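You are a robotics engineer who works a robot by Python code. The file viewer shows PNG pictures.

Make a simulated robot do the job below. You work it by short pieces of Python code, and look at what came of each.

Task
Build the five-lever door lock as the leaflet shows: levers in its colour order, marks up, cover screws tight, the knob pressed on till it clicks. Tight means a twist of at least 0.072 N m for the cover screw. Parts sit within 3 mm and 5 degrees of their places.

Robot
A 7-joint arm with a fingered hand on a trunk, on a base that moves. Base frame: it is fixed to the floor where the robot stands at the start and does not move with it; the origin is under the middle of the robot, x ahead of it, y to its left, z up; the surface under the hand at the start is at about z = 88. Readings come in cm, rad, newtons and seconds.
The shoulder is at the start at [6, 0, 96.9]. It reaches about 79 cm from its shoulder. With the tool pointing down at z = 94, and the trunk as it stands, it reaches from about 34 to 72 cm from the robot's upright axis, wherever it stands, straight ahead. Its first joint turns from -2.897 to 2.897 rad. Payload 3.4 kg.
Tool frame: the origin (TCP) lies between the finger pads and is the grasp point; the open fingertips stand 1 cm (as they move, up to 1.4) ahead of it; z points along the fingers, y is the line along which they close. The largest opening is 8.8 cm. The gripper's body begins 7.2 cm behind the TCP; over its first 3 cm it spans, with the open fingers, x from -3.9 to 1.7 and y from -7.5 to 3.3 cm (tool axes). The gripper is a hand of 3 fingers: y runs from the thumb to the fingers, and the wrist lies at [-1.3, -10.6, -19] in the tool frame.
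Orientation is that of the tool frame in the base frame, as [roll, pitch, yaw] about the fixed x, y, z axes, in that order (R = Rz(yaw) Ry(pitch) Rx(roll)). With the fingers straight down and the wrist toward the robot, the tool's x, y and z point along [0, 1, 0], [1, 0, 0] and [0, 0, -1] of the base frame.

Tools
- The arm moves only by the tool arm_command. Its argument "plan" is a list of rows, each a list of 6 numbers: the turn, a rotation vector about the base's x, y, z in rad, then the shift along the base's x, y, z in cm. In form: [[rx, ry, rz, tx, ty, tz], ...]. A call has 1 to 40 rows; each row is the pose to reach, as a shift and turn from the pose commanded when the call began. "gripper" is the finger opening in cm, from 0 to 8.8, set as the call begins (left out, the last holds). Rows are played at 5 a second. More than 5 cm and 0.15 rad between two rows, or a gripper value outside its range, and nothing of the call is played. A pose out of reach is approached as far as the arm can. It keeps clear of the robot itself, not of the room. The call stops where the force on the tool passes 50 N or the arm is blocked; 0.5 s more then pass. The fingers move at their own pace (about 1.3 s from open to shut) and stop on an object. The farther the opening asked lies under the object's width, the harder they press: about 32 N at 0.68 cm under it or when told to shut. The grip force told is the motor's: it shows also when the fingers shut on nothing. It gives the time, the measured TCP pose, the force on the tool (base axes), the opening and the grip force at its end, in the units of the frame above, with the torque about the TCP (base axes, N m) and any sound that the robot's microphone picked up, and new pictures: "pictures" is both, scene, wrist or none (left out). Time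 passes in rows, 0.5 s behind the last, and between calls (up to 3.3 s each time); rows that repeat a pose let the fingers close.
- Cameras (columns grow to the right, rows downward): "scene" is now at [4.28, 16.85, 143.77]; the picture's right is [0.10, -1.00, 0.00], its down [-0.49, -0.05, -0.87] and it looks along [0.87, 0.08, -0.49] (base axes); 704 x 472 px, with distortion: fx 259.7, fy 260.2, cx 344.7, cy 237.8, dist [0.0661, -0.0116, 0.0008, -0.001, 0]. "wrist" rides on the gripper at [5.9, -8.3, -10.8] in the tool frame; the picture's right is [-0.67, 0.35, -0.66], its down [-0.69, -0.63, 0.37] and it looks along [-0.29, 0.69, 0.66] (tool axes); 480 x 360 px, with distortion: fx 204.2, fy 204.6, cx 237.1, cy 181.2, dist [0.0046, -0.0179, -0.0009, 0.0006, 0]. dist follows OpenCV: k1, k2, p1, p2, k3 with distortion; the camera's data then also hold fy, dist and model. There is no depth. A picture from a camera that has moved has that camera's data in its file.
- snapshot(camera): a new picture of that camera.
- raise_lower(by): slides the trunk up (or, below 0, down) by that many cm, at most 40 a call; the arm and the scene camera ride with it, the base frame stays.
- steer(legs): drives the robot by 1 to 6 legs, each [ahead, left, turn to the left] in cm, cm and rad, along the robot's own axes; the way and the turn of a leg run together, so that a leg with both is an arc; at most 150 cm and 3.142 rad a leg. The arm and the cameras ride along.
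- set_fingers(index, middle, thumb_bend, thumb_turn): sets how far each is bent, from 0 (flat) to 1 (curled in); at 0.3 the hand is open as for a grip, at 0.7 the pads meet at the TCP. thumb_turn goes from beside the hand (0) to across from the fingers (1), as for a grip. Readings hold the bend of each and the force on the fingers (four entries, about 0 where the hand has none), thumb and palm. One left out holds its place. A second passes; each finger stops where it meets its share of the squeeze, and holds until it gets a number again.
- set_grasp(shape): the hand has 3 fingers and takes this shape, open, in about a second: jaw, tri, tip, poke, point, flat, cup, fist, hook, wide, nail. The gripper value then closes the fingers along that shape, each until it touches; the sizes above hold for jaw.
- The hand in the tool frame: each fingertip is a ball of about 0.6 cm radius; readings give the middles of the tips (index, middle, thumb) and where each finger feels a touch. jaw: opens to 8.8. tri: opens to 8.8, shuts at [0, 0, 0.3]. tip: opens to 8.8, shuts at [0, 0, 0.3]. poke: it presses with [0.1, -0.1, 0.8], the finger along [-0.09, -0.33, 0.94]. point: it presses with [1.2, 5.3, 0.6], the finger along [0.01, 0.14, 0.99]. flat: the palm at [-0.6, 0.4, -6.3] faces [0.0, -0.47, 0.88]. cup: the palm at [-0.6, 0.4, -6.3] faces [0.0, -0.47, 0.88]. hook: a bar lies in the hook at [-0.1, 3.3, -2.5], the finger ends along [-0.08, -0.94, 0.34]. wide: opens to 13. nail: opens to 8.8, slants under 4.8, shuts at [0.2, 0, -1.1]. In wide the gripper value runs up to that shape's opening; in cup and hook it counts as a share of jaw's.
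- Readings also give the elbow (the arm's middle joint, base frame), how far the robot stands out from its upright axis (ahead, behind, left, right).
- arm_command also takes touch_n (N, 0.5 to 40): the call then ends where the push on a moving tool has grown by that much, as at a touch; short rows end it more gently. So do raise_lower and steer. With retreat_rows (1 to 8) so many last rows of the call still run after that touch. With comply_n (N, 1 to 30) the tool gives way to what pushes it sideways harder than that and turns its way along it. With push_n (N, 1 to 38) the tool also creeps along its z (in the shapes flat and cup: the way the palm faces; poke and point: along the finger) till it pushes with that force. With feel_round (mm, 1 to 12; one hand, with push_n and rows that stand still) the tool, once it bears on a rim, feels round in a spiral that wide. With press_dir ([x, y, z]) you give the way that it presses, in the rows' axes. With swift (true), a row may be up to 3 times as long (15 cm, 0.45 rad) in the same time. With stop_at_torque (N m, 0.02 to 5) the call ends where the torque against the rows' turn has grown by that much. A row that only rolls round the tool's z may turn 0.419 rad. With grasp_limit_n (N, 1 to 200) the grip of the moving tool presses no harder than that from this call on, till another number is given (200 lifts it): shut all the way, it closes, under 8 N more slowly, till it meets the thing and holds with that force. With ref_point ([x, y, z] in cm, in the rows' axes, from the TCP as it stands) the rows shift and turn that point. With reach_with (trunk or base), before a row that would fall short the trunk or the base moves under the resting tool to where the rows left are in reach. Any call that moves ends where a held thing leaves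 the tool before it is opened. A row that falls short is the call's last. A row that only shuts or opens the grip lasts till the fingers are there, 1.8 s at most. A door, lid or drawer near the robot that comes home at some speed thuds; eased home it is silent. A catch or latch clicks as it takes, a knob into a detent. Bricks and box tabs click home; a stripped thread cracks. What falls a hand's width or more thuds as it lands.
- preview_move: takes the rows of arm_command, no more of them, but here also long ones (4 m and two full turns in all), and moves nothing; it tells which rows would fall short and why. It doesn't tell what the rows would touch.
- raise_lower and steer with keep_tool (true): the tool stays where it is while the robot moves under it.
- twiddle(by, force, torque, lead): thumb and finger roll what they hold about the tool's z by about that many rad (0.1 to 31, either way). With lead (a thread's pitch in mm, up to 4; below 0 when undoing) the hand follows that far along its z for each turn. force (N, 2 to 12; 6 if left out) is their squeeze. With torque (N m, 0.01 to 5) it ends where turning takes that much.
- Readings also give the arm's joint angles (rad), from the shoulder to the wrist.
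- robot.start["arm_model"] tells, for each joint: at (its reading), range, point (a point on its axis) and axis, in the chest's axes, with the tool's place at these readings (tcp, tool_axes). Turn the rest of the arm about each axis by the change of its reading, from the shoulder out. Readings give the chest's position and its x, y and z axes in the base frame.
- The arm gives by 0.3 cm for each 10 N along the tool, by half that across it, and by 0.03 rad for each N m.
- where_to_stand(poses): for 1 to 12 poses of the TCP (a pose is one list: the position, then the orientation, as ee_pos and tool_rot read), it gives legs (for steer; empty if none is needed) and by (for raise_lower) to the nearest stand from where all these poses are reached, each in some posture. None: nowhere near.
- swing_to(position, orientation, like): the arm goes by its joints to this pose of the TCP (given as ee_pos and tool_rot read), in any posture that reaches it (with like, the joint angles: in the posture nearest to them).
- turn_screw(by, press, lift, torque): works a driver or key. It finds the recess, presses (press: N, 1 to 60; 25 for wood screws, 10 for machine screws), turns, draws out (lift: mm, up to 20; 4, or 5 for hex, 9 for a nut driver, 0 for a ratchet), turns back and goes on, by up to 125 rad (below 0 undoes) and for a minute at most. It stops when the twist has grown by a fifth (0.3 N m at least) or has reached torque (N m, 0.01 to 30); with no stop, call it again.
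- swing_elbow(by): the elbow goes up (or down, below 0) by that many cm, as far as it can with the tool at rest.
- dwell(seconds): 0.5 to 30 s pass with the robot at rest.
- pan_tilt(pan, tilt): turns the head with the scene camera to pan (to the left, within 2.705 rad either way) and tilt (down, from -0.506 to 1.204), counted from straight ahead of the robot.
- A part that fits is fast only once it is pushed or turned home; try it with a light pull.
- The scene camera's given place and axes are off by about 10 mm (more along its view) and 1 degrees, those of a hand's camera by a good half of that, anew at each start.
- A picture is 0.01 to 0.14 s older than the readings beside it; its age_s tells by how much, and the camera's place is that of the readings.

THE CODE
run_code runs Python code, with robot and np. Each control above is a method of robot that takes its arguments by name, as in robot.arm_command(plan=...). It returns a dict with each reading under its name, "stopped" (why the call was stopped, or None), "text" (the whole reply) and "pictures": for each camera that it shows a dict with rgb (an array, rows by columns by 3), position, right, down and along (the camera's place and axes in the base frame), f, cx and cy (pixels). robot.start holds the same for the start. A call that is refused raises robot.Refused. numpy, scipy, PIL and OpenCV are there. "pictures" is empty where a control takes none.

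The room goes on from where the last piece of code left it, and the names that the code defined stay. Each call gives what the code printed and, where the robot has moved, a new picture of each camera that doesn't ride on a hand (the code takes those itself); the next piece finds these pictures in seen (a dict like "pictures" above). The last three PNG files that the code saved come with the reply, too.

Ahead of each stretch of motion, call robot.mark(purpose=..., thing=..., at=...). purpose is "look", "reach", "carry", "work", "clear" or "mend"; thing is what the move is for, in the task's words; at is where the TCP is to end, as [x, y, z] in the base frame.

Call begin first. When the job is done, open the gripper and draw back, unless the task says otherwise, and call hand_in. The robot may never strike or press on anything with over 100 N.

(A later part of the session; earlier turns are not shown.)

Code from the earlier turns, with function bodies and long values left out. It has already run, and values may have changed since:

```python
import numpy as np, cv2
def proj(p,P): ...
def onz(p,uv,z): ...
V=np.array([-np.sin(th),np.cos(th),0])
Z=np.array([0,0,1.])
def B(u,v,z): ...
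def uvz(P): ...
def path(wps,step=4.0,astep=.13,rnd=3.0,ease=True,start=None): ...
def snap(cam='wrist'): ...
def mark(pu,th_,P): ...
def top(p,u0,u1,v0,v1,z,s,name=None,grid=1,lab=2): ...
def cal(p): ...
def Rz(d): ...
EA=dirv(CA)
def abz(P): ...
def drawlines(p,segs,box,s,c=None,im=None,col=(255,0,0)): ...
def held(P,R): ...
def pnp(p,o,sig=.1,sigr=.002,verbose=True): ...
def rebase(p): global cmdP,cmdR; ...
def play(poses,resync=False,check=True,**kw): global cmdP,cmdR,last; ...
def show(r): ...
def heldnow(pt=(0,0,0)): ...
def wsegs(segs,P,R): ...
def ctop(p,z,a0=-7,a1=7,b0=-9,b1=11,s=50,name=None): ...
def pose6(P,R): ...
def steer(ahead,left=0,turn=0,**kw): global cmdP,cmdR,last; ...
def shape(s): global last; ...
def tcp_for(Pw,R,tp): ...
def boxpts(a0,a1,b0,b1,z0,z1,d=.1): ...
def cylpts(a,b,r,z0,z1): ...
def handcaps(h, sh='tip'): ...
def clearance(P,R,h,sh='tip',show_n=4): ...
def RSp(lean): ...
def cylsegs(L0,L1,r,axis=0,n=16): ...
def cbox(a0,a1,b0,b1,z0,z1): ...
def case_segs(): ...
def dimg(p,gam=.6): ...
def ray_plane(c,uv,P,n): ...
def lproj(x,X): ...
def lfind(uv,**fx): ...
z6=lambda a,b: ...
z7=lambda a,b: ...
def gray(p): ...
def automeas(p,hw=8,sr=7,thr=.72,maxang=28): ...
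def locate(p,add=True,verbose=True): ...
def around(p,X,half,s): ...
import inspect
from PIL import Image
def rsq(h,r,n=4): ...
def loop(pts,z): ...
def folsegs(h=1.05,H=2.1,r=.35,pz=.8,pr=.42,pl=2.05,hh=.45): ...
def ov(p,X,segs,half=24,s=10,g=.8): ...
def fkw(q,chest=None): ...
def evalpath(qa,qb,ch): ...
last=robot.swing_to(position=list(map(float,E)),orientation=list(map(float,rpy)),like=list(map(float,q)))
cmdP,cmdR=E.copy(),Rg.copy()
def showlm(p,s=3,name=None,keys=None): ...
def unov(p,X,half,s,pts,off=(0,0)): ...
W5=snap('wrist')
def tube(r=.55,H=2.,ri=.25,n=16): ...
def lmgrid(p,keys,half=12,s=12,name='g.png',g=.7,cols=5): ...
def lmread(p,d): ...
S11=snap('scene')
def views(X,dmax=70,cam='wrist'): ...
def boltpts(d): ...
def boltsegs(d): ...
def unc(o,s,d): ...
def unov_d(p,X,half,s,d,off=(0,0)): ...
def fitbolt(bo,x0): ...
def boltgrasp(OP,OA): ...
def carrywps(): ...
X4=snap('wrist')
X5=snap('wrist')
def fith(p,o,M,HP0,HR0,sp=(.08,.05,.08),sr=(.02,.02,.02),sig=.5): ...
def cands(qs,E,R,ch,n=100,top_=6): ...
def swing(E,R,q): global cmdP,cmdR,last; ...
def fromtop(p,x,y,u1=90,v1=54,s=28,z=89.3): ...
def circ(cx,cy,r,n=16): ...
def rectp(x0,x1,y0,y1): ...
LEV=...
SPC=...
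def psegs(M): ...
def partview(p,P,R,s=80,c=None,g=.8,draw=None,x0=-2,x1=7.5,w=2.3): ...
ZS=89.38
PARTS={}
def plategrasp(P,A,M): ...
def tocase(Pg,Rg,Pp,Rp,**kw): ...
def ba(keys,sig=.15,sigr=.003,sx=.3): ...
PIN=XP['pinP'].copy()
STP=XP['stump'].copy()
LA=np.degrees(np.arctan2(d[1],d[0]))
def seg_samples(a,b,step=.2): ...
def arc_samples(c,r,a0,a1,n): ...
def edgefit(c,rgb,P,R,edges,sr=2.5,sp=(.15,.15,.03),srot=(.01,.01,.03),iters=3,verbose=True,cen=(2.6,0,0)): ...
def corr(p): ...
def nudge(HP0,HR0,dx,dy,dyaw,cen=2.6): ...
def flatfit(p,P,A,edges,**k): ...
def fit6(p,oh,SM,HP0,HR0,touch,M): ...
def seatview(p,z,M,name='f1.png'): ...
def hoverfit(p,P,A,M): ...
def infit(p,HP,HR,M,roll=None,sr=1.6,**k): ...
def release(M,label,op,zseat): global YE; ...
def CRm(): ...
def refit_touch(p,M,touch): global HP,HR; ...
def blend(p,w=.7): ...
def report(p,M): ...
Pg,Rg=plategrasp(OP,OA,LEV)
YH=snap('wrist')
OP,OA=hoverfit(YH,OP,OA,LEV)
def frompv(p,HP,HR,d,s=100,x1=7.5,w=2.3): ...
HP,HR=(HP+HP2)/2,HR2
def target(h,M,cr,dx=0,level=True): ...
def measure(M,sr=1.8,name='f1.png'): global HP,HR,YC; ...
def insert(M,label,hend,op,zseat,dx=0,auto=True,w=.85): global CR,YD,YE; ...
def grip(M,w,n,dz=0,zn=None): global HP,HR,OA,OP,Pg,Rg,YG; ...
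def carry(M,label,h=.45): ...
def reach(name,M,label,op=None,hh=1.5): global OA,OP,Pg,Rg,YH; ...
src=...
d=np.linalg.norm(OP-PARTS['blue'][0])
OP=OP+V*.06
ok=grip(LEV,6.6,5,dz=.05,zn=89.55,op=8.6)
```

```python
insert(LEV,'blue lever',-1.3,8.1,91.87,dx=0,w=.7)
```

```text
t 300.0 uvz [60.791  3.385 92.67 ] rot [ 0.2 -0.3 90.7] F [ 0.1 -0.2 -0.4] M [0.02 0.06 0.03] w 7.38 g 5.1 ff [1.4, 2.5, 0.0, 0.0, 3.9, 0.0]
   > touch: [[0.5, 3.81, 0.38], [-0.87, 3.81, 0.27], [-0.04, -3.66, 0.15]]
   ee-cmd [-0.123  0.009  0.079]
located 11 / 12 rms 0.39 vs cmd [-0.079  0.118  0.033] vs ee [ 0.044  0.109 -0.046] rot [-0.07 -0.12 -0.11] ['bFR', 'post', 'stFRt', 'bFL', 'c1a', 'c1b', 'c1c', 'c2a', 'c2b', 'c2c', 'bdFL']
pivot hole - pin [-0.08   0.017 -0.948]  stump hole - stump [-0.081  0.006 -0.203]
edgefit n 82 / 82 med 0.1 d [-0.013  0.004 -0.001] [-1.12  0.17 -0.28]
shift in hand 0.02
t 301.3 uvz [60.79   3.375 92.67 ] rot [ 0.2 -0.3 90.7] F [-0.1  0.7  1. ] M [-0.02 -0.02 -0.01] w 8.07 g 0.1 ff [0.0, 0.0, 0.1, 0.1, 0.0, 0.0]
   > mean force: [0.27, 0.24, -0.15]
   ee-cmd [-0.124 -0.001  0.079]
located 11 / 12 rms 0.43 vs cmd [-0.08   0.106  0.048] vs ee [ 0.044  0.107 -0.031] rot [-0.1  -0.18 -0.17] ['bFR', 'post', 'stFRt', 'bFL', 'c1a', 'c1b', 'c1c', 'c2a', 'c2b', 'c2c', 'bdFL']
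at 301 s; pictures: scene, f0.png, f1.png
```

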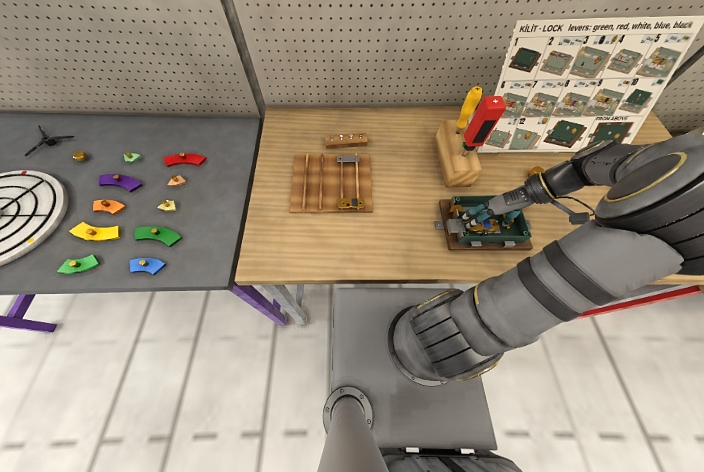

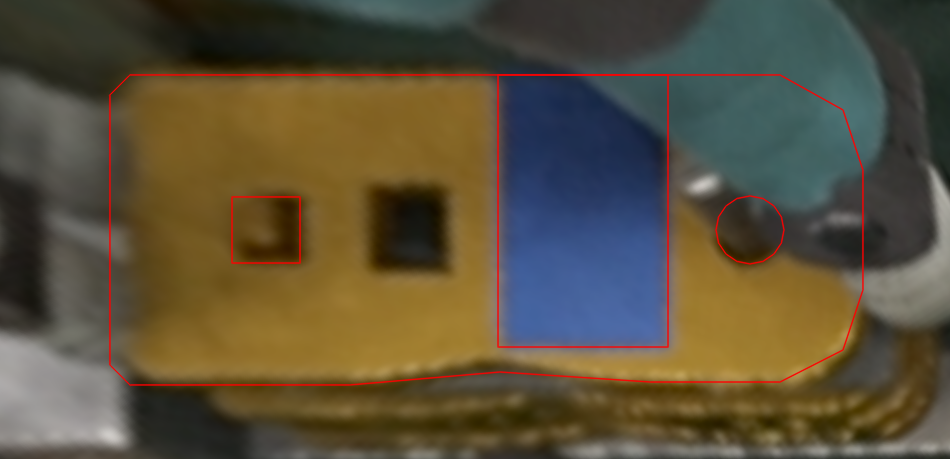

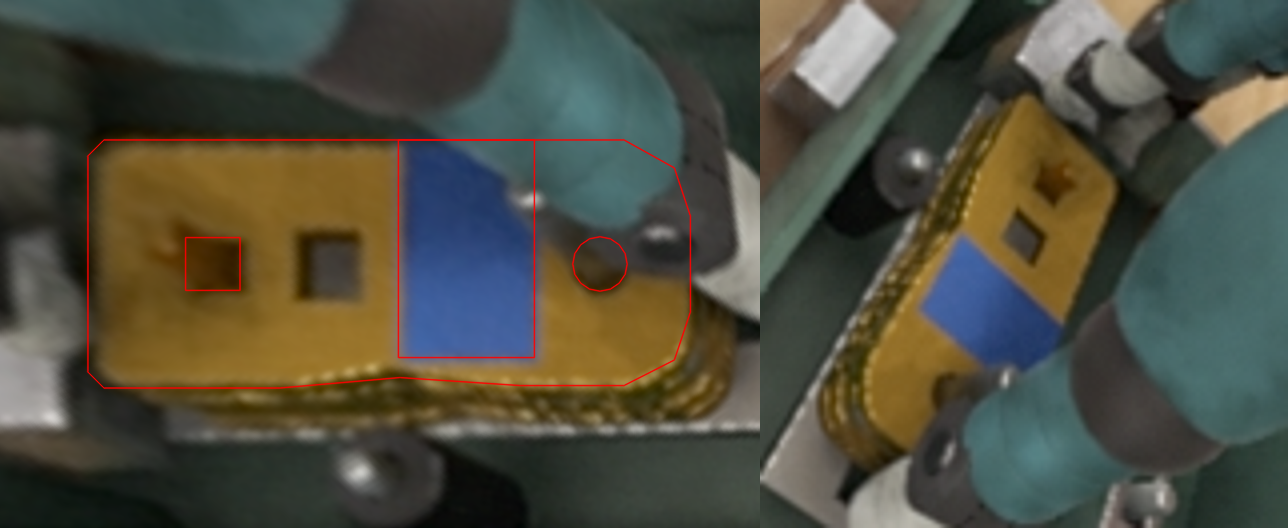

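```python
reach('s4',SPC,'spacer',hh=1.3)
d=np.linalg.norm(OP-PARTS['s4'][0]);print(d,uvz(OP),OA)
if d<.4 and min(abs(t[1]) for t in last['fingertips'])>4.4:
    ok=grip(SPC,5.9,4,dz=.07,zn=ZS);print(ok)
    if ok and abs(HP[2]-.2)<.2: carry(SPC,'spacer')
```

```text
t 305.4 uvz [85.224 37.084 90.75 ] rot [ 0.2 -0.3 90.7] F [-1.3 -0.2 -0.4] M [ 0.01 -0.01  0.03] w 8.07 g 0.1 ff [0.1, 0.1, 0.0, 0.1, 0.1, 0.1]
   ee-cmd [ 0.088 -0.082 -0.11 ]
edgefit n 77 / 77 med 0.18 d [-0.198  0.051  0.11 ] [ 0.03 -0.07  0.44]
[[0.53, 4.19, 0.39], [-0.9, 4.55, 0.27], [-0.04, -4.71, 0.24]] [0.178, 1.026, 0.524, 1.019, 0.23, 1.105, -1.578]
0.2274056002662653 [85.238 34.531 89.487] 91.15802165591109
at 305 s; pictures: scene, fh.png
```

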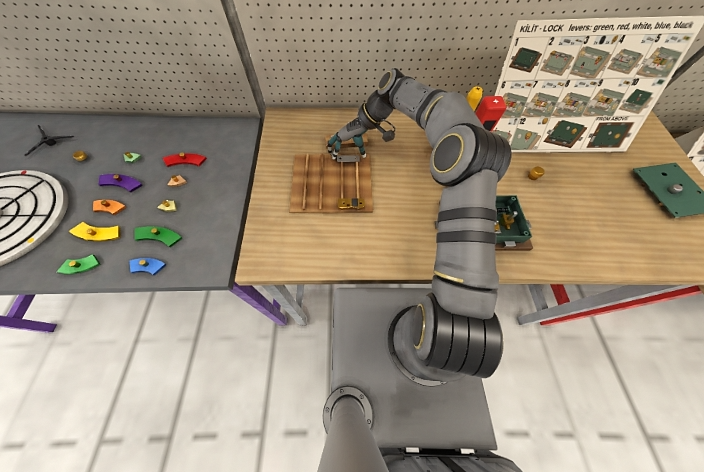

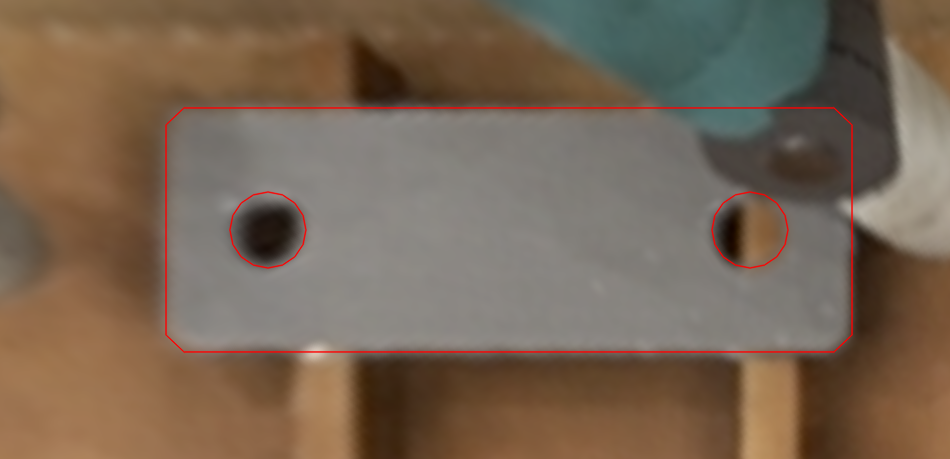

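```python
ok=grip(SPC,5.9,4,dz=.07,zn=ZS,op=8.5);print(ok)
if ok and abs(HP[2]-.2)<.2: carry(SPC,'spacer')
```

```text
t 306.6 uvz [85.092 36.966 89.7  ] rot [ 0.2 -0.2 91.3] F [0.1 0.3 0.3] M [ 0.01  0.01 -0.01] w 8.45 g 0.0 ff [0.0, 0.0, 0.0, 0.0, 0.0, 0.0]
   ee-cmd [-0.022 -0.038  0.016]
edgefit n 77 / 77 med 0.2 d [-0.072  0.019  0.104] [ 0.01 -0.06  0.31]
height error by picture 0.10, by reading -0.07
t 307.8 uvz [85.103 36.974 89.72 ] rot [ 0.2 -0.2 91.3] F [0.4 0.3 0.5] M [-0.02 -0.01  0.03] w 6.62 g 4.1 ff [1.3, 1.5, 0.0, 0.0, 2.9, 0.1]
   > mean force: [-0.32, -0.05, 0.29]
   > touch: [[0.51, 3.28, 0.33], [-0.9, 3.33, 0.33], [0.04, -3.56, 0.28]]
   ee-cmd [-0.011 -0.03   0.036]
edgefit n 76 / 77 med 0.2 d [-0.171 -0.014 -0.001] [ 2.12  0.2  -0.71]
[-0.078 -2.681  0.117] [[0.47, 3.8, 0.33], [-0.9, 3.82, 0.33], [0.06, -3.86, 0.33]] [[0.51, 3.28, 0.33], [-0.9, 3.33, 0.33], [0.04, -3.56, 0.28]]
True
t 311.5 uvz [61.034  3.322 94.2  ] rot [ 0.2 -0.4 91.3] F [ 0.   0.7 -0.2] M [0.05 0.02 0.02] w 6.6 g 4.0 ff [1.3, 1.7, 0.0, 0.1, 3.0, 0.0]
   > touch: [[0.51, 3.26, 0.27], [-0.96, 3.25, 0.29], [-0.01, -3.47, 0.3]]
   ee-cmd [-0.01  -0.08   0.083]
located 11 / 11 rms 0.49 vs cmd [-0.105 -0.05   0.006] vs ee [-0.095  0.03  -0.077] rot [-0.05 -0.15 -0.06] ['bFR', 'post', 'bFL', 'pinB', 'c1a', 'c1b', 'c1c', 'c2a', 'c2b', 'c2c', 'bdFL']
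[[0.51, 3.26, 0.27], [-0.96, 3.25, 0.29], [-0.01, -3.47, 0.3]]
edgefit n 77 / 77 med 0.3 d [ 0.049 -0.034  0.001] [-0.26 -0.17 -0.22]
edgefit n 77 / 77 med 0.28 d [-0.004  0.     0.001] [ 0.02 -0.12  0.07]
pitch 0.0 roll 1.7
pivot hole - pin [-0.022 -0.116  0.509]  stump hole - stump [-0.013 -0.147  1.313]
at 312 s; pictures: scene, f0.png, f1.png
```

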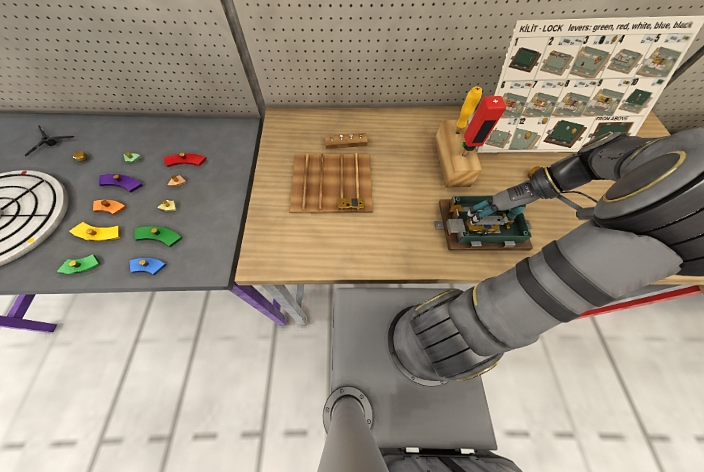

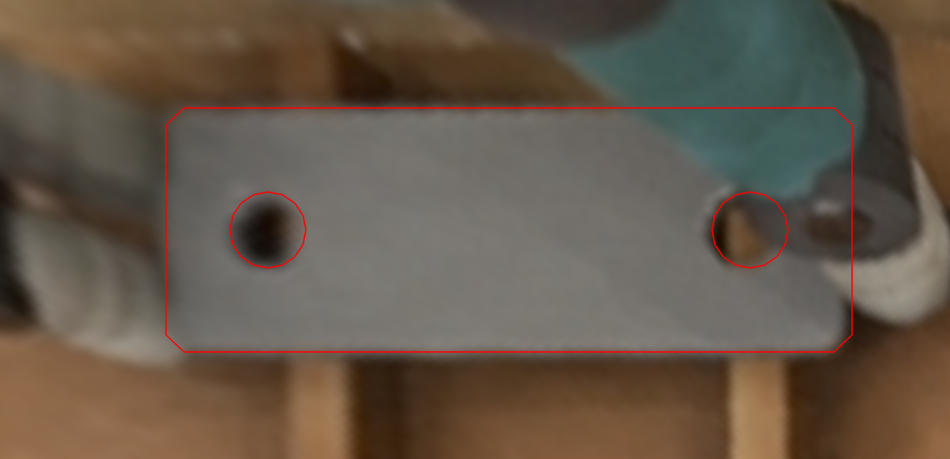

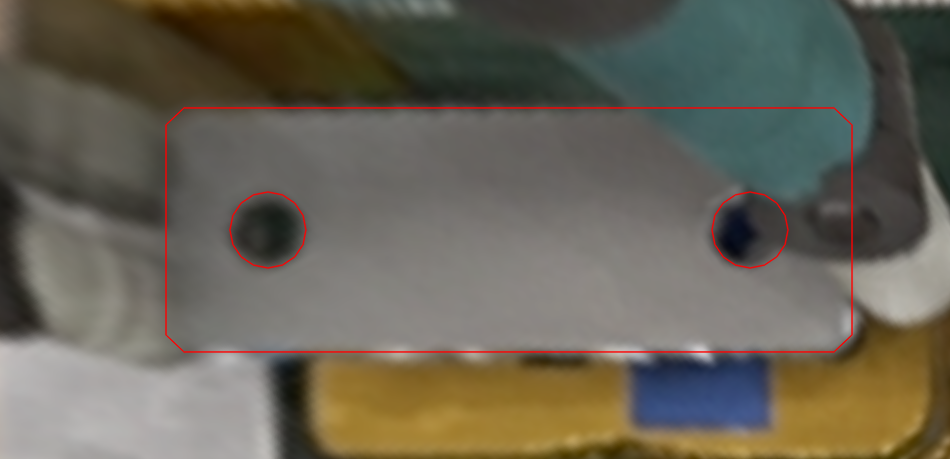

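```python
insert(SPC,'spacer',-1.12,7.3,91.96,dx=0,w=.7)
```

```text
t 313.9 uvz [60.997  3.4   92.79 ] rot [ 0.2 -0.4 91.3] F [-0.5 -1.2  3.5] M [ 0.02  0.01 -0.03] w 5.41 g 4.1 ff [0.1, 0.1, 0.0, 0.0, 1.2, 0.0]
   > touch: [-, -, [-0.11, -2.8, 0.31]]
   > stopped in row 7: the force on the tool changed by as much as was asked
   ee-cmd [-0.04  -0.058  0.   ]
located 11 / 11 rms 0.50 vs cmd [-0.066  0.084 -0.028] vs ee [-0.026  0.143 -0.028] rot [ 0.02 -0.1  -0.15] ['bFR', 'post', 'bFL', 'pinB', 'c1a', 'c1b', 'c1c', 'c2a', 'c2b', 'c2c', 'bdFL']
pivot hole - pin [ 0.013  0.074 -0.855]  stump hole - stump [ 0.022  0.043 -0.045]
edgefit n 59 / 77 med 0.37 d [-0.037  0.004  0.   ] [11.49 -0.13  0.86]
shift in hand 0.05
at 315 s; pictures: scene, f0.png
```

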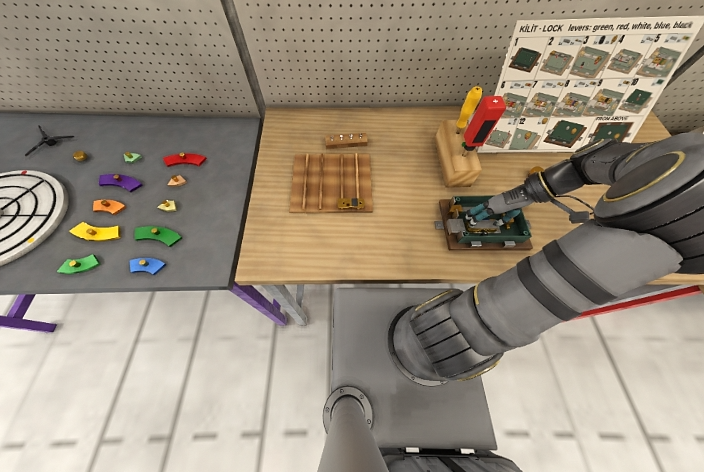

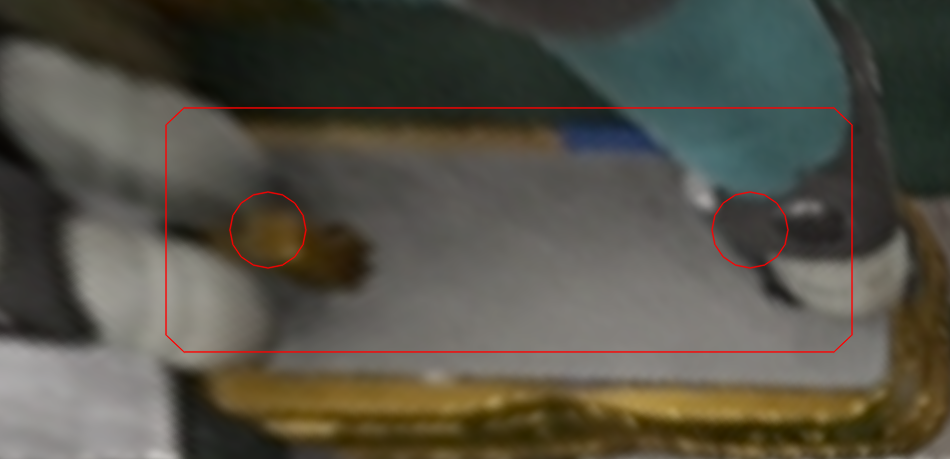

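```python
P0=cmdP.copy()
mark('clear','spacer',P0+Z*4)
play([(P0+Z*.4,cmdR),(P0+Z*1.2,cmdR),(P0+Z*2,cmdR)])
YE=snap('wrist');locate(YE,add=False);seatview(YE,91.96,SPC)
```

```text
t 316.5 uvz [61.037  3.454 94.79 ] rot [ 0.2 -0.4 91.3] F [-0.3  1.3  0.5] M [-0.01  0.    0.02] w 5.77 g 0.0 ff [0.0, 0.0, 0.0, 0.0, 0.1, 0.0]
   ee-cmd [ 0.    -0.004  0.   ]
located 12 / 12 rms 0.48 vs cmd [-0.105  0.073 -0.026] vs ee [-0.105  0.078 -0.026] rot [-0.06 -0.16 -0.15] ['bFR', 'post', 'stFRt', 'bFL', 'pinB', 'c1a', 'c1b', 'c1c', 'c2a', 'c2b', 'c2c', 'bdFL']
at 317 s; pictures: scene, f1.png
```

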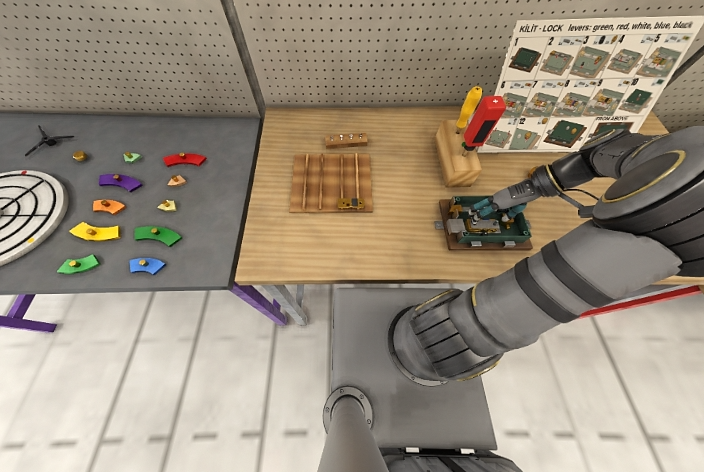

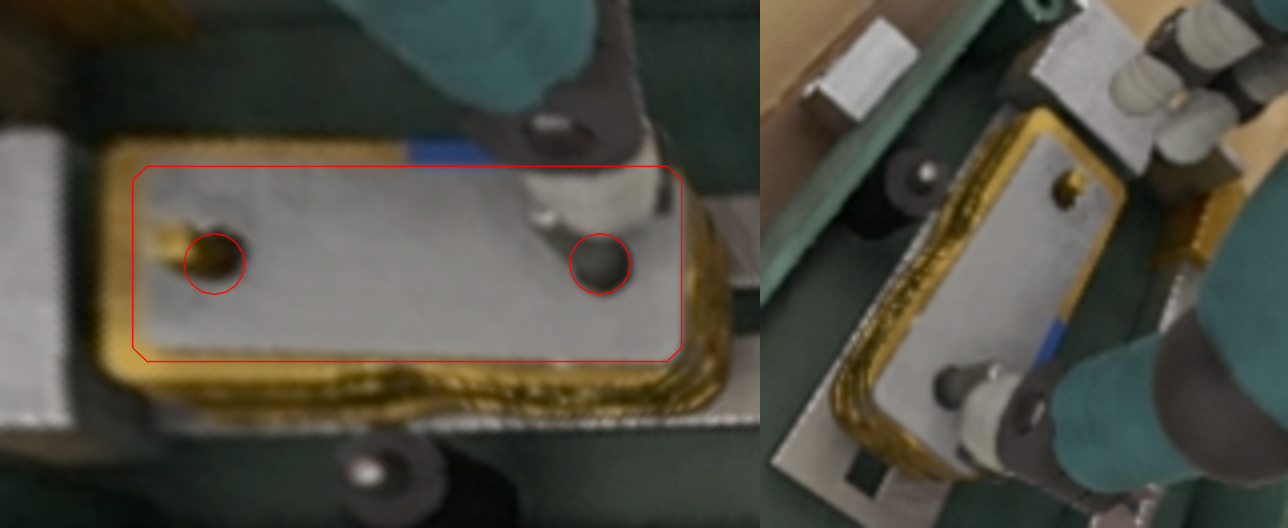

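```python
PARTS['black']=(PARTS['black'][0],91.0)
reach('black',LEV,'black lever',op=8.6,hh=1.3)
d=np.linalg.norm(OP-PARTS['black'][0]);print(d,uvz(OP),OA)
```

```text
t 319.8 uvz [68.739 36.305 90.82 ] rot [ 0.1 -0.3 91.3] F [-0.   0.4 -0.1] M [ 0.02 -0.01  0.  ] w 8.15 g 0.1 ff [0.0, 0.0, 0.0, 0.0, 0.1, 0.0]
   ee-cmd [-0.129 -0.082 -0.13 ]
edgefit n 82 / 82 med 0.09 d [-0.083 -0.073  0.008] [ 0.01 -0.   -0.19]
[[0.5, 4.83, 0.34], [-0.91, 4.9, 0.32], [0.01, -4.94, 0.1]] [0.499, 0.489, 0.693, 1.988, 0.51, 0.756, -1.838]
0.10487050809258255 [69.08  33.635 89.557] 90.80776189762696
at 320 s; pictures: scene, fh.png
```

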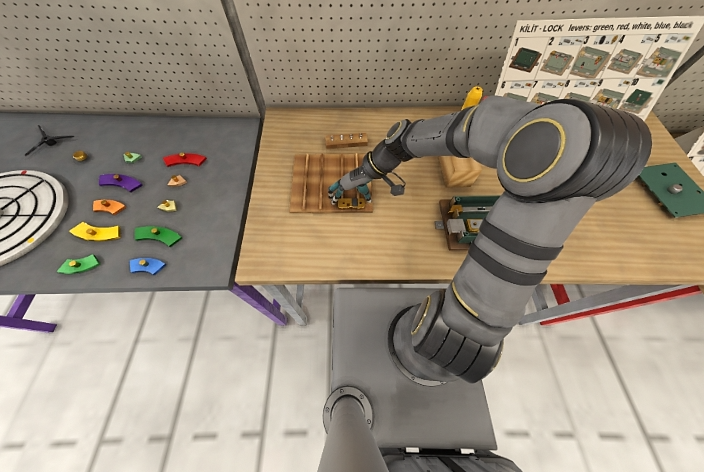

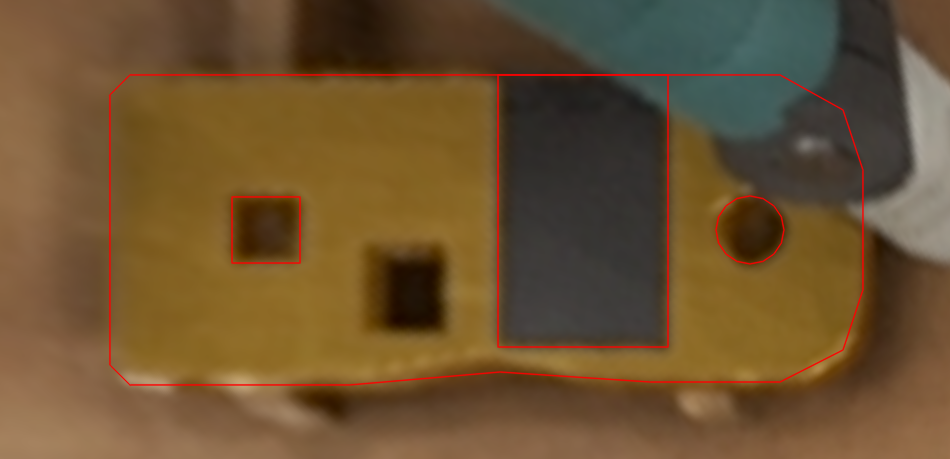

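```python
Pl=np.r_[PIN[:2],91.96]
X=Pl+Rz(LA)@np.array([7.5-172.5/80,243.5/80-3.3,0]);Xs=onz(cal(YE),proj(cal(YE),X),92.61);print(abz(Xs),abz(STP))
X=Pl+Rz(LA)@np.array([7.5-214.5/80,259.5/80-3.3,0]);print(abz(X))
ok=grip(LEV,6.6,5,dz=.05,zn=89.55);print(ok)
if ok and abs(HP[2]-.13)<.2: carry(LEV,'black lever')
```

```text
[-1.981  3.987 92.61 ] [-1.94   4.038 92.61 ]
[-1.884  4.005 91.96 ]
t 320.7 uvz [68.849 36.296 89.58 ] rot [ 0.1 -0.2 90.7] F [ 0.6  0.4 -0.1] M [ 0.05 -0.01 -0.01] w 8.15 g 0.0 ff [0.0, 0.1, 0.0, 0.1, 0.0, 0.0]
   ee-cmd [-0.095 -0.012 -0.124]
edgefit n 82 / 82 med 0.1 d [ 0.025 -0.006  0.031] [-0.    0.01  0.29]
height error by picture 0.03, by reading 0.12
t 321.7 uvz [68.849 36.296 89.59 ] rot [ 0.1 -0.2 90.7] F [ 0.4 -0.3  1. ] M [-0.06  0.01 -0.01] w 7.17 g 5.0 ff [2.9, 1.5, 0.0, 0.0, 4.2, 0.0]
   > mean force: [-0.17, 0.01, 0.24]
   > touch: [[0.5, 3.87, 0.15], [-0.88, 3.92, 0.31], [-0.04, -3.46, 0.28]]
   ee-cmd [-0.095 -0.012 -0.114]
edgefit n 80 / 82 med 0.12 d [0.183 0.004 0.   ] [-0.02  0.02 -0.01]
[-0.115 -2.466  0.096] [[0.48, 4.31, 0.35], [-0.96, 4.43, 0.29], [-0.02, -4.06, 0.27]] [[0.5, 3.87, 0.15], [-0.88, 3.92, 0.31], [-0.04, -3.46, 0.28]]
True
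t 325.2 uvz [60.981  3.138 94.12 ] rot [ 0.3 -0.2 90.6] F [-0.1 -0.3 -1.6] M [ 0.01 -0.    0.01] w 7.17 g 5.4 ff [2.9, 2.2, 0.1, 0.0, 5.1, 0.0]
   > touch: [[0.46, 3.84, 0.19], [-0.9, 3.83, 0.3], [-0.04, -3.62, 0.1]]
   ee-cmd [-0.06  -0.05  -0.134]
located 12 / 12 rms 0.55 vs cmd [-0.072  0.023 -0.174] vs ee [-0.012  0.073 -0.041] rot [-0.    0.09  0.02] ['bFR', 'post', 'bFL', 'pinB', 'c1a', 'c1b', 'c1c', 'c2a', 'c2b', 'c2c', 'bdFL', 'caseFR']
[[0.46, 3.84, 0.19], [-0.9, 3.83, 0.3], [-0.04, -3.62, 0.1]]
edgefit n 81 / 82 med 0.12 d [-0.088 -0.017 -0.001] [ 2.05  0.16 -0.35]
edgefit n 81 / 82 med 0.1 d [-0.001 -0.001 -0.001] [-0.03  0.12 -0.08]
pitch -0.3 roll 2.1
pivot hole - pin [-0.078 -0.267  0.627]  stump hole - stump [-0.052 -0.279  1.403]
at 325 s; pictures: scene, f0.png, f1.png
```

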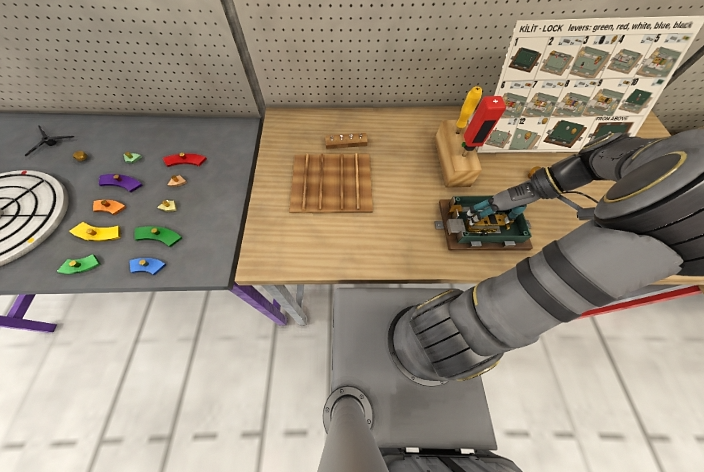

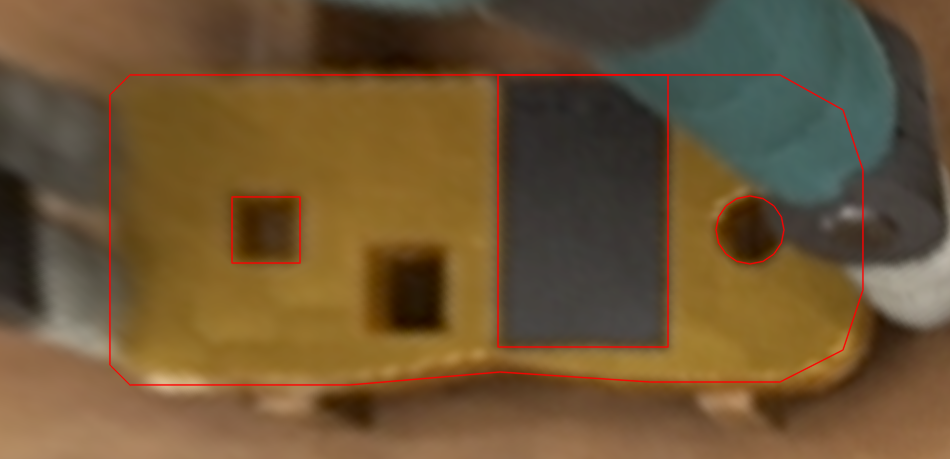

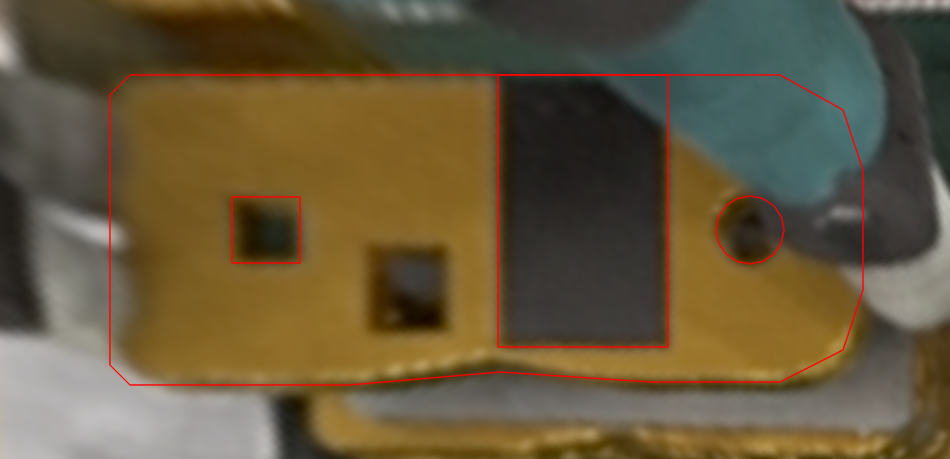

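```python
exec(inspect.getsource(insert).replace("hs=[.15,0,","hs=[.3,.17,0,"))
BIAS=EA*.04
insert(LEV,'black lever',-1.27,8.1,92.24,dx=-.03,w=.7)
```

```text
t 327.4 uvz [61.171  3.409 92.56 ] rot [ 0.5 -0.2 90.6] F [-0.1 -0.3  0.5] M [-0.03  0.02 -0.02] w 6.97 g 5.4 ff [1.6, 1.2, 0.1, 0.1, 3.0, 0.0]
   > touch: [[0.48, 3.81, 0.28], [-0.89, 3.78, 0.3], [0.04, -3.65, 0.31]]
   ee-cmd [ 0.102  0.022 -0.036]
located 12 / 12 rms 0.55 vs cmd [-0.074  0.115 -0.104] vs ee [-0.176  0.093 -0.068] rot [ 0.1   0.08 -0.22] ['bFR', 'post', 'stFRt', 'bFL', 'pinB', 'c1a', 'c1b', 'c1c', 'c2a', 'c2b', 'c2c', 'bdFL']
pivot hole - pin [-0.024  0.023 -0.965]  stump hole - stump [-0.004  0.012 -0.18 ]
edgefit n 81 / 82 med 0.11 d [-0.08   0.08  -0.001] [ 1.51  0.14 -0.24]
shift in hand 0.12
t 328.8 uvz [61.078  3.284 92.52 ] rot [ 0.4 -0.2 90.6] F [ 0.3 -2.4  1.2] M [ 0.04 -0.03  0.  ] w 8.08 g 0.2 ff [0.1, 3.2, 0.0, 0.0, 0.1, 0.1]
   > mean force: [0.38, -0.93, 2.35]
   > touch: [-, [-0.64, 4.68, 1.07], -]
   ee-cmd [ 0.009 -0.104 -0.076]
located 12 / 12 rms 0.59 vs cmd [-0.092  0.045 -0.04 ] vs ee [-0.102  0.149  0.036] rot [ 0.07  0.02 -0.26] ['bFR', 'post', 'stFRt', 'bFL', 'pinB', 'c1a', 'c1b', 'c1c', 'c2a', 'c2b', 'c2c', 'bdFL']
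at 329 s; pictures: scene, f0.png, f1.png
```

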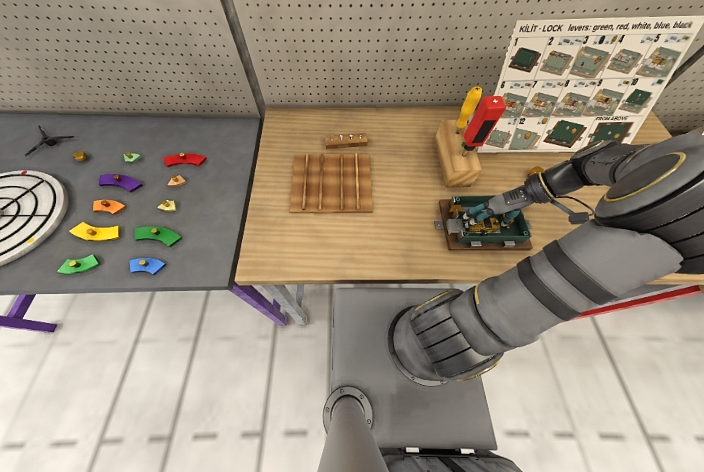

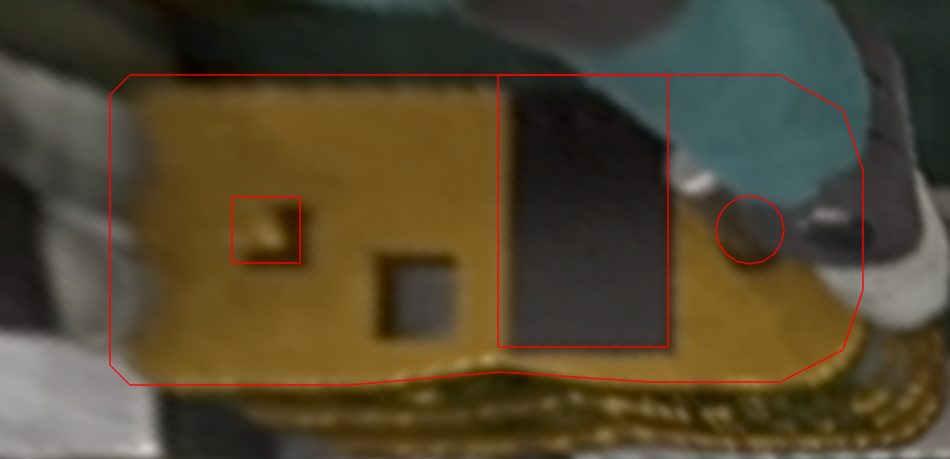

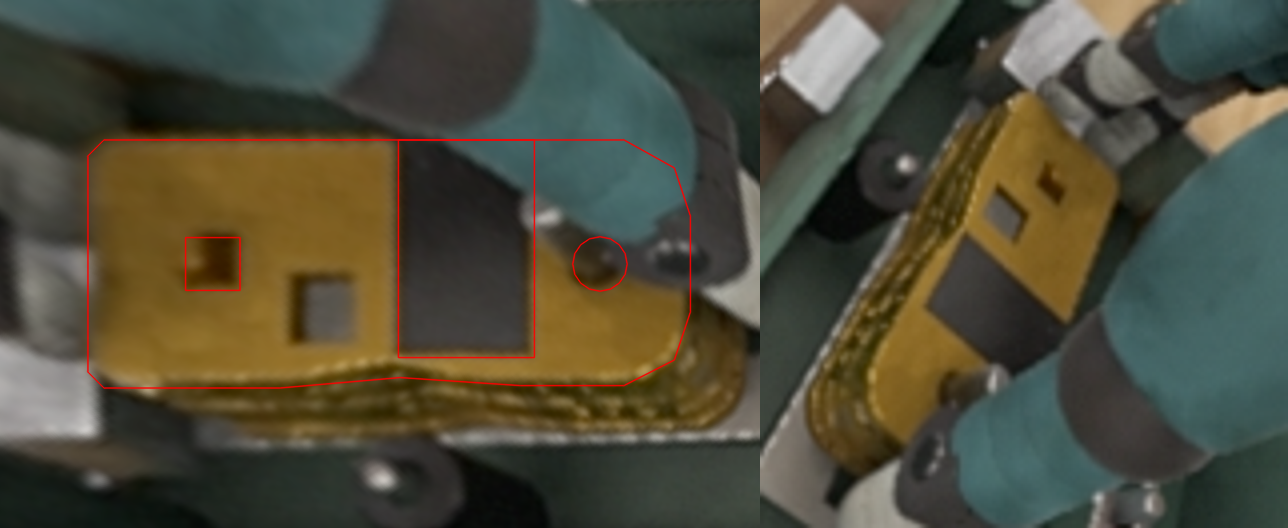

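```python
P0=cmdP.copy()
mark('clear','black lever',P0+Z*6)
play([(P0+Z*.5,cmdR),(P0+Z*1.8,cmdR),(P0+Z*4,cmdR),(P0+Z*5.4,cmdR),(P0+Z*5.9,cmdR)])
YE=snap('wrist');locate(YE,add=False);seatview(YE,92.28,LEV)
edgefit(cal(YE),YE['rgb'],np.r_[PIN[:2],92.28],Rz(LA),LEV['full'],sp=(.05,.05,.2),srot=(.03,.03,.02))
Image.fromarray(drawlines(dimg(YE,.7),[],(40,130,300,360),4.5)).save('f2.png')
```

```text
t 330.3 uvz [60.986  3.452 98.53 ] rot [ 0.3 -0.2 90.6] F [ 0.3 -0.2 -0.4] M [-0.03  0.02  0.02] w 8.08 g 0.0 ff [0.1, 0.0, 0.1, 0.0, 0.1, 0.0]
   ee-cmd [-0.083  0.064  0.034]
located 16 / 18 rms 0.47 vs cmd [-0.094  0.149  0.009] vs ee [-0.011  0.085 -0.025] rot [-0.12 -0.03 -0.38] ['bFR', 'post', 'stFRt', 'stFRb', 'bFL', 'pinB', 'wFa', 'wFb', 'c1a', 'c1b', 'c1c', 'c2a', 'c2b', 'c2c', 'bdFL', 'caseFR']
edgefit n 81 / 82 med 0.08 d [-0.006 -0.03  -0.011] [ 0.44  0.52 -0.21]
at 330 s; pictures: scene, f1.png, f2.png
```

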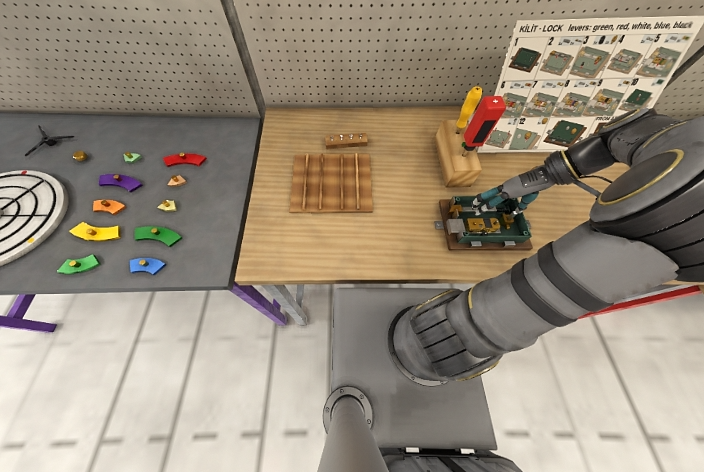

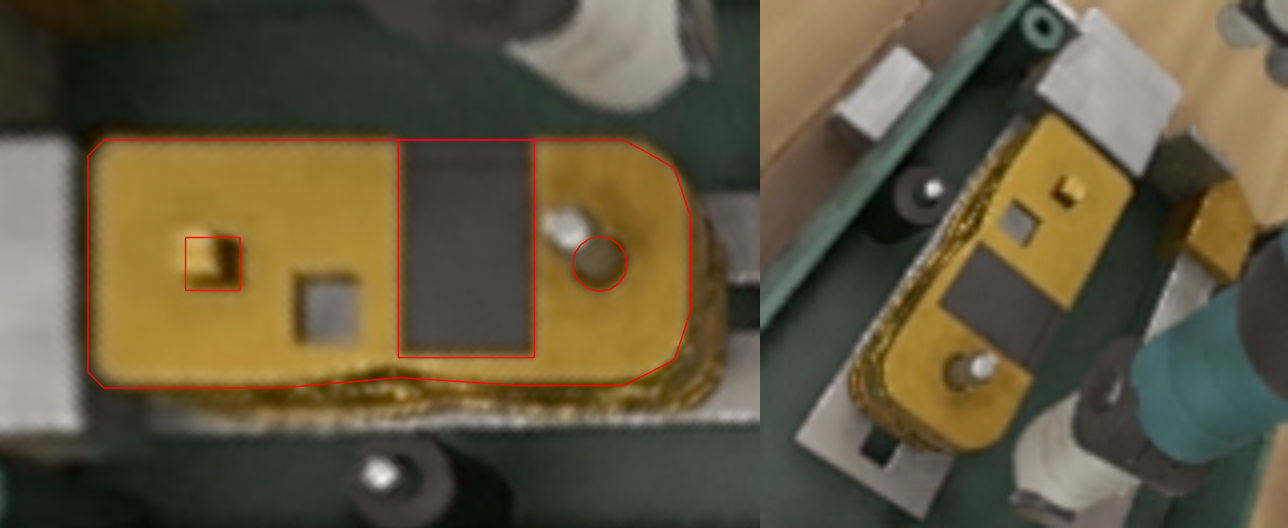

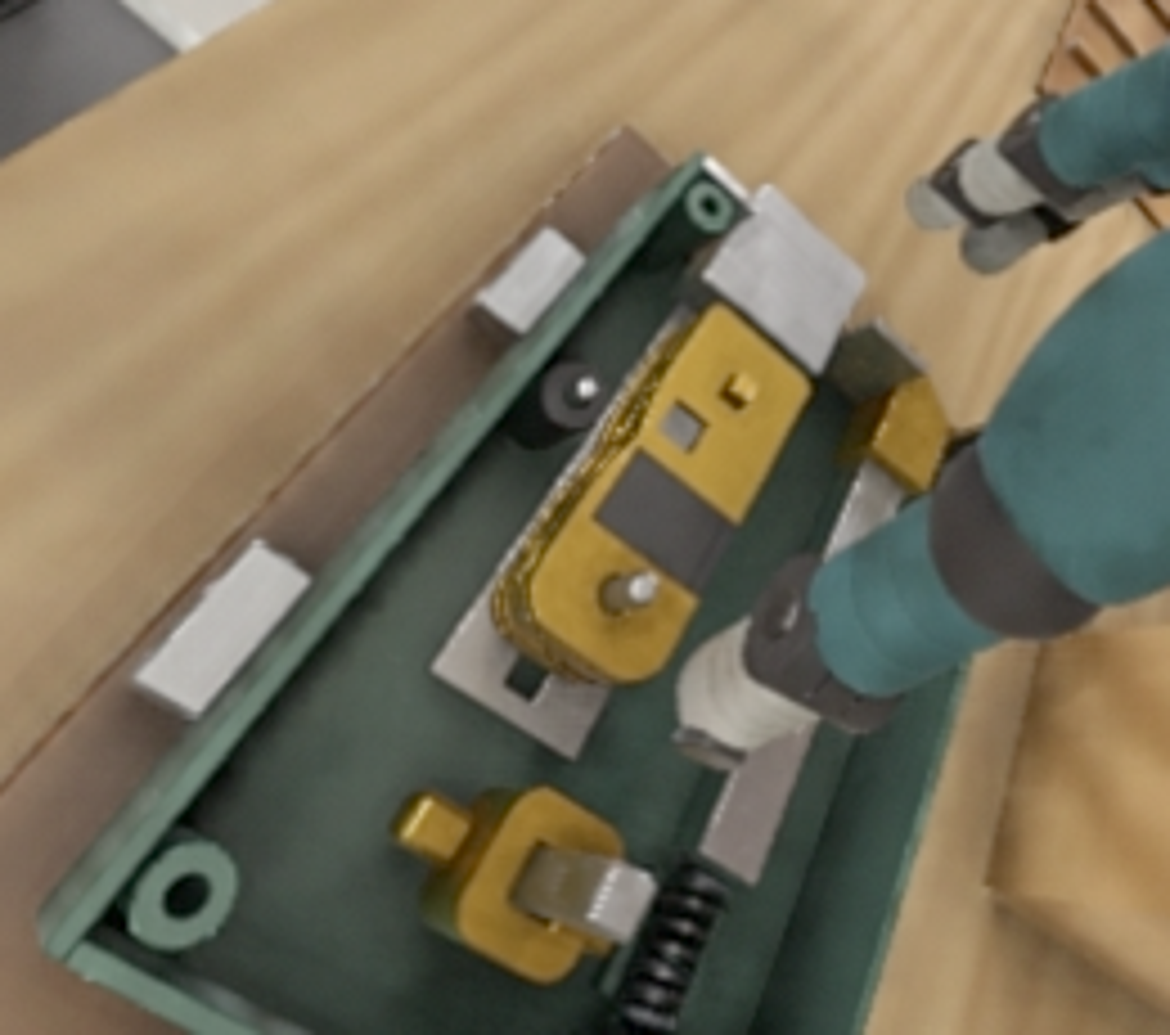

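```python
mark('reach','cover',B(74,-50,90.5))
steer(-2.6,-45.5,-.007)
Z1=snap('wrist');Z1['fix']=Z1['cmd'];S12=snap('scene')
Image.fromarray(Z1['rgb']).resize((1200,900),Image.LANCZOS).save('a_wrist.png')
for v in views(B(75,-51,89),45): print(v)
top(S11,62,88,-62,-38,89,30,'f1.png');
```

```text
t 333.1 uvz [ 58.126 -42.367  98.44 ] rot [ 0.4 -0.3 89.8] F [-0.  -0.6  0.2] M [-0.02  0.02  0.01] w 8.08 g 0.1 ff [0.0, 0.0, 0.1, 0.1, 0.1, 0.0]
chest [ 25.051 -24.127 107.26 ] [28.63, -19.16, 0.165]
(np.float64(27.8), 'X4', [343.0, 272.0], [58.0, -31.0, 99.0])
(np.float64(28.6), 'X3', [327.0, 274.0], [58.0, -31.0, 101.0])
at 333 s; pictures: scene, a_wrist.png, f1.png
```

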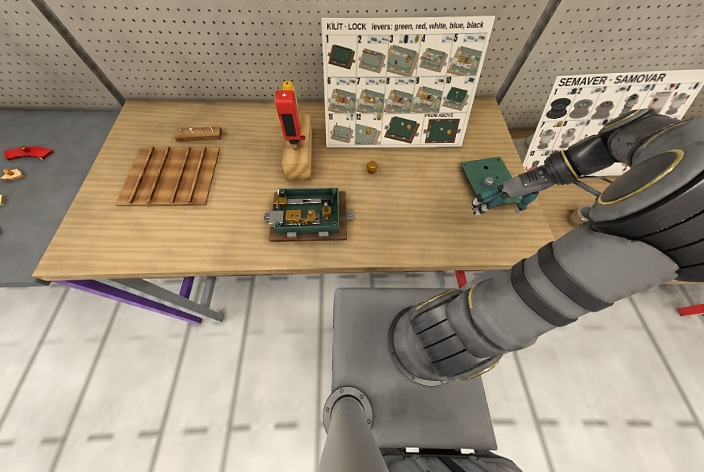

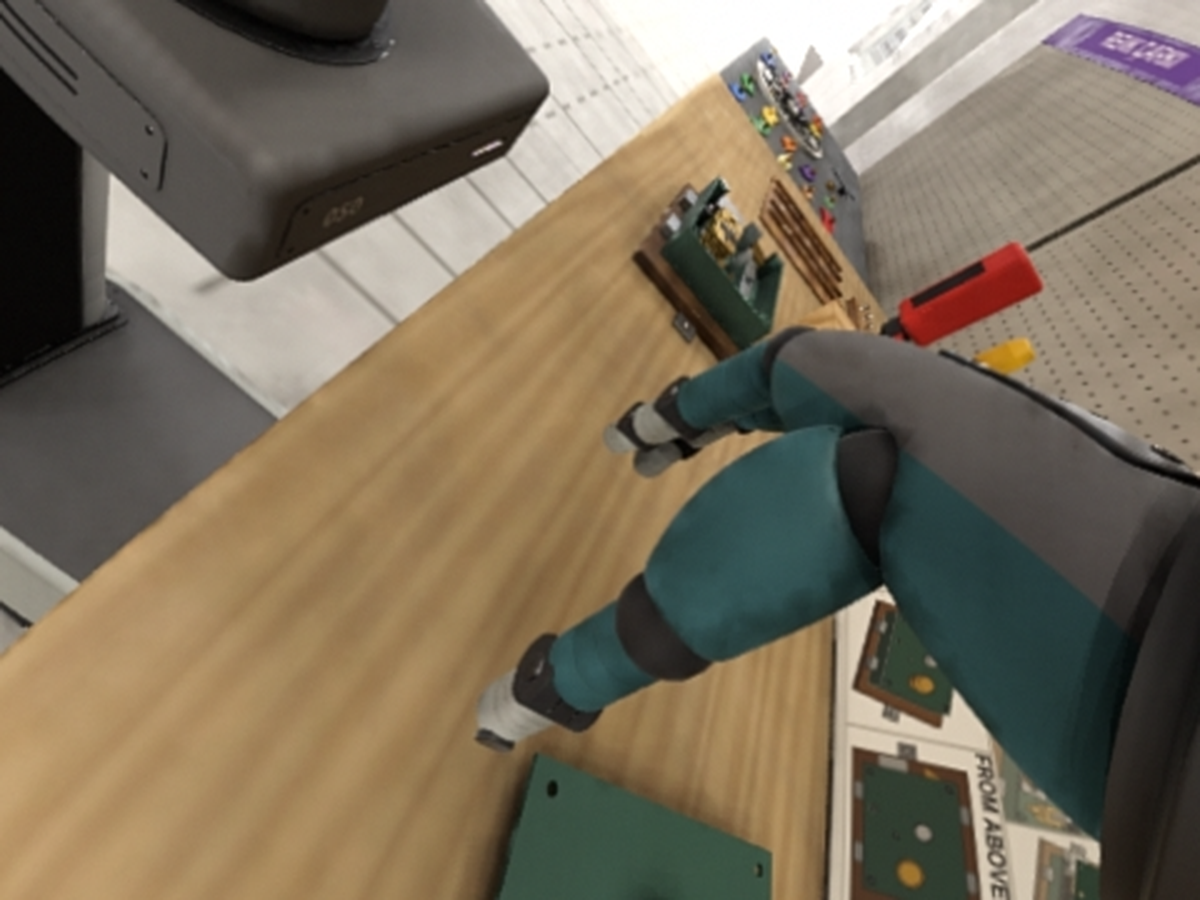

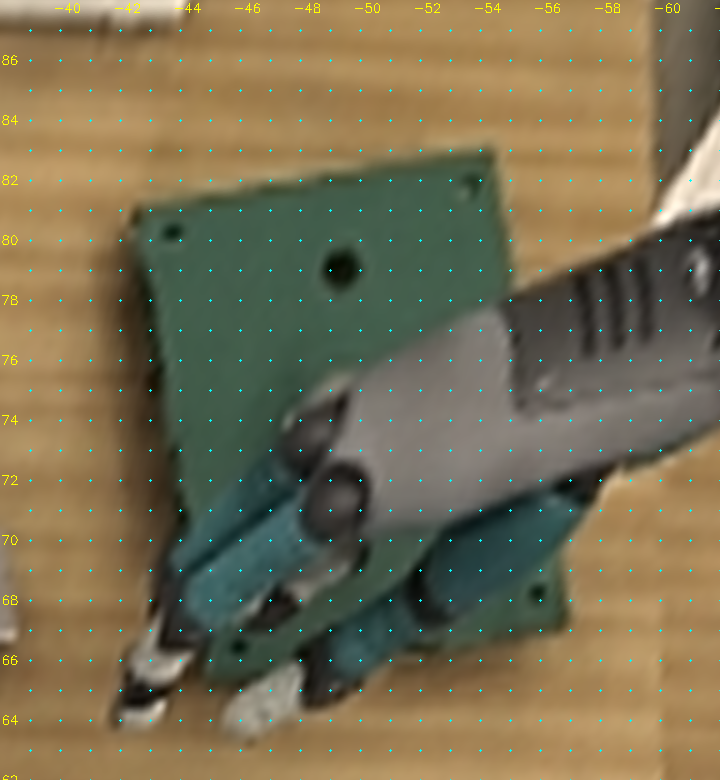

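```python
CBs=B(74,-50,90)
ims=[around(p,CBs,60,6) for p in (W5,X5)]
Image.fromarray(np.hstack(ims)).save('f1.png')
top(S12,62,88,-62,-38,89.3,30,'f2.png');
Image.fromarray(around(X4,CBs,80,6)).save('f3.png')
```

```text
at 333 s; pictures: f1.png, f2.png, f3.png
```

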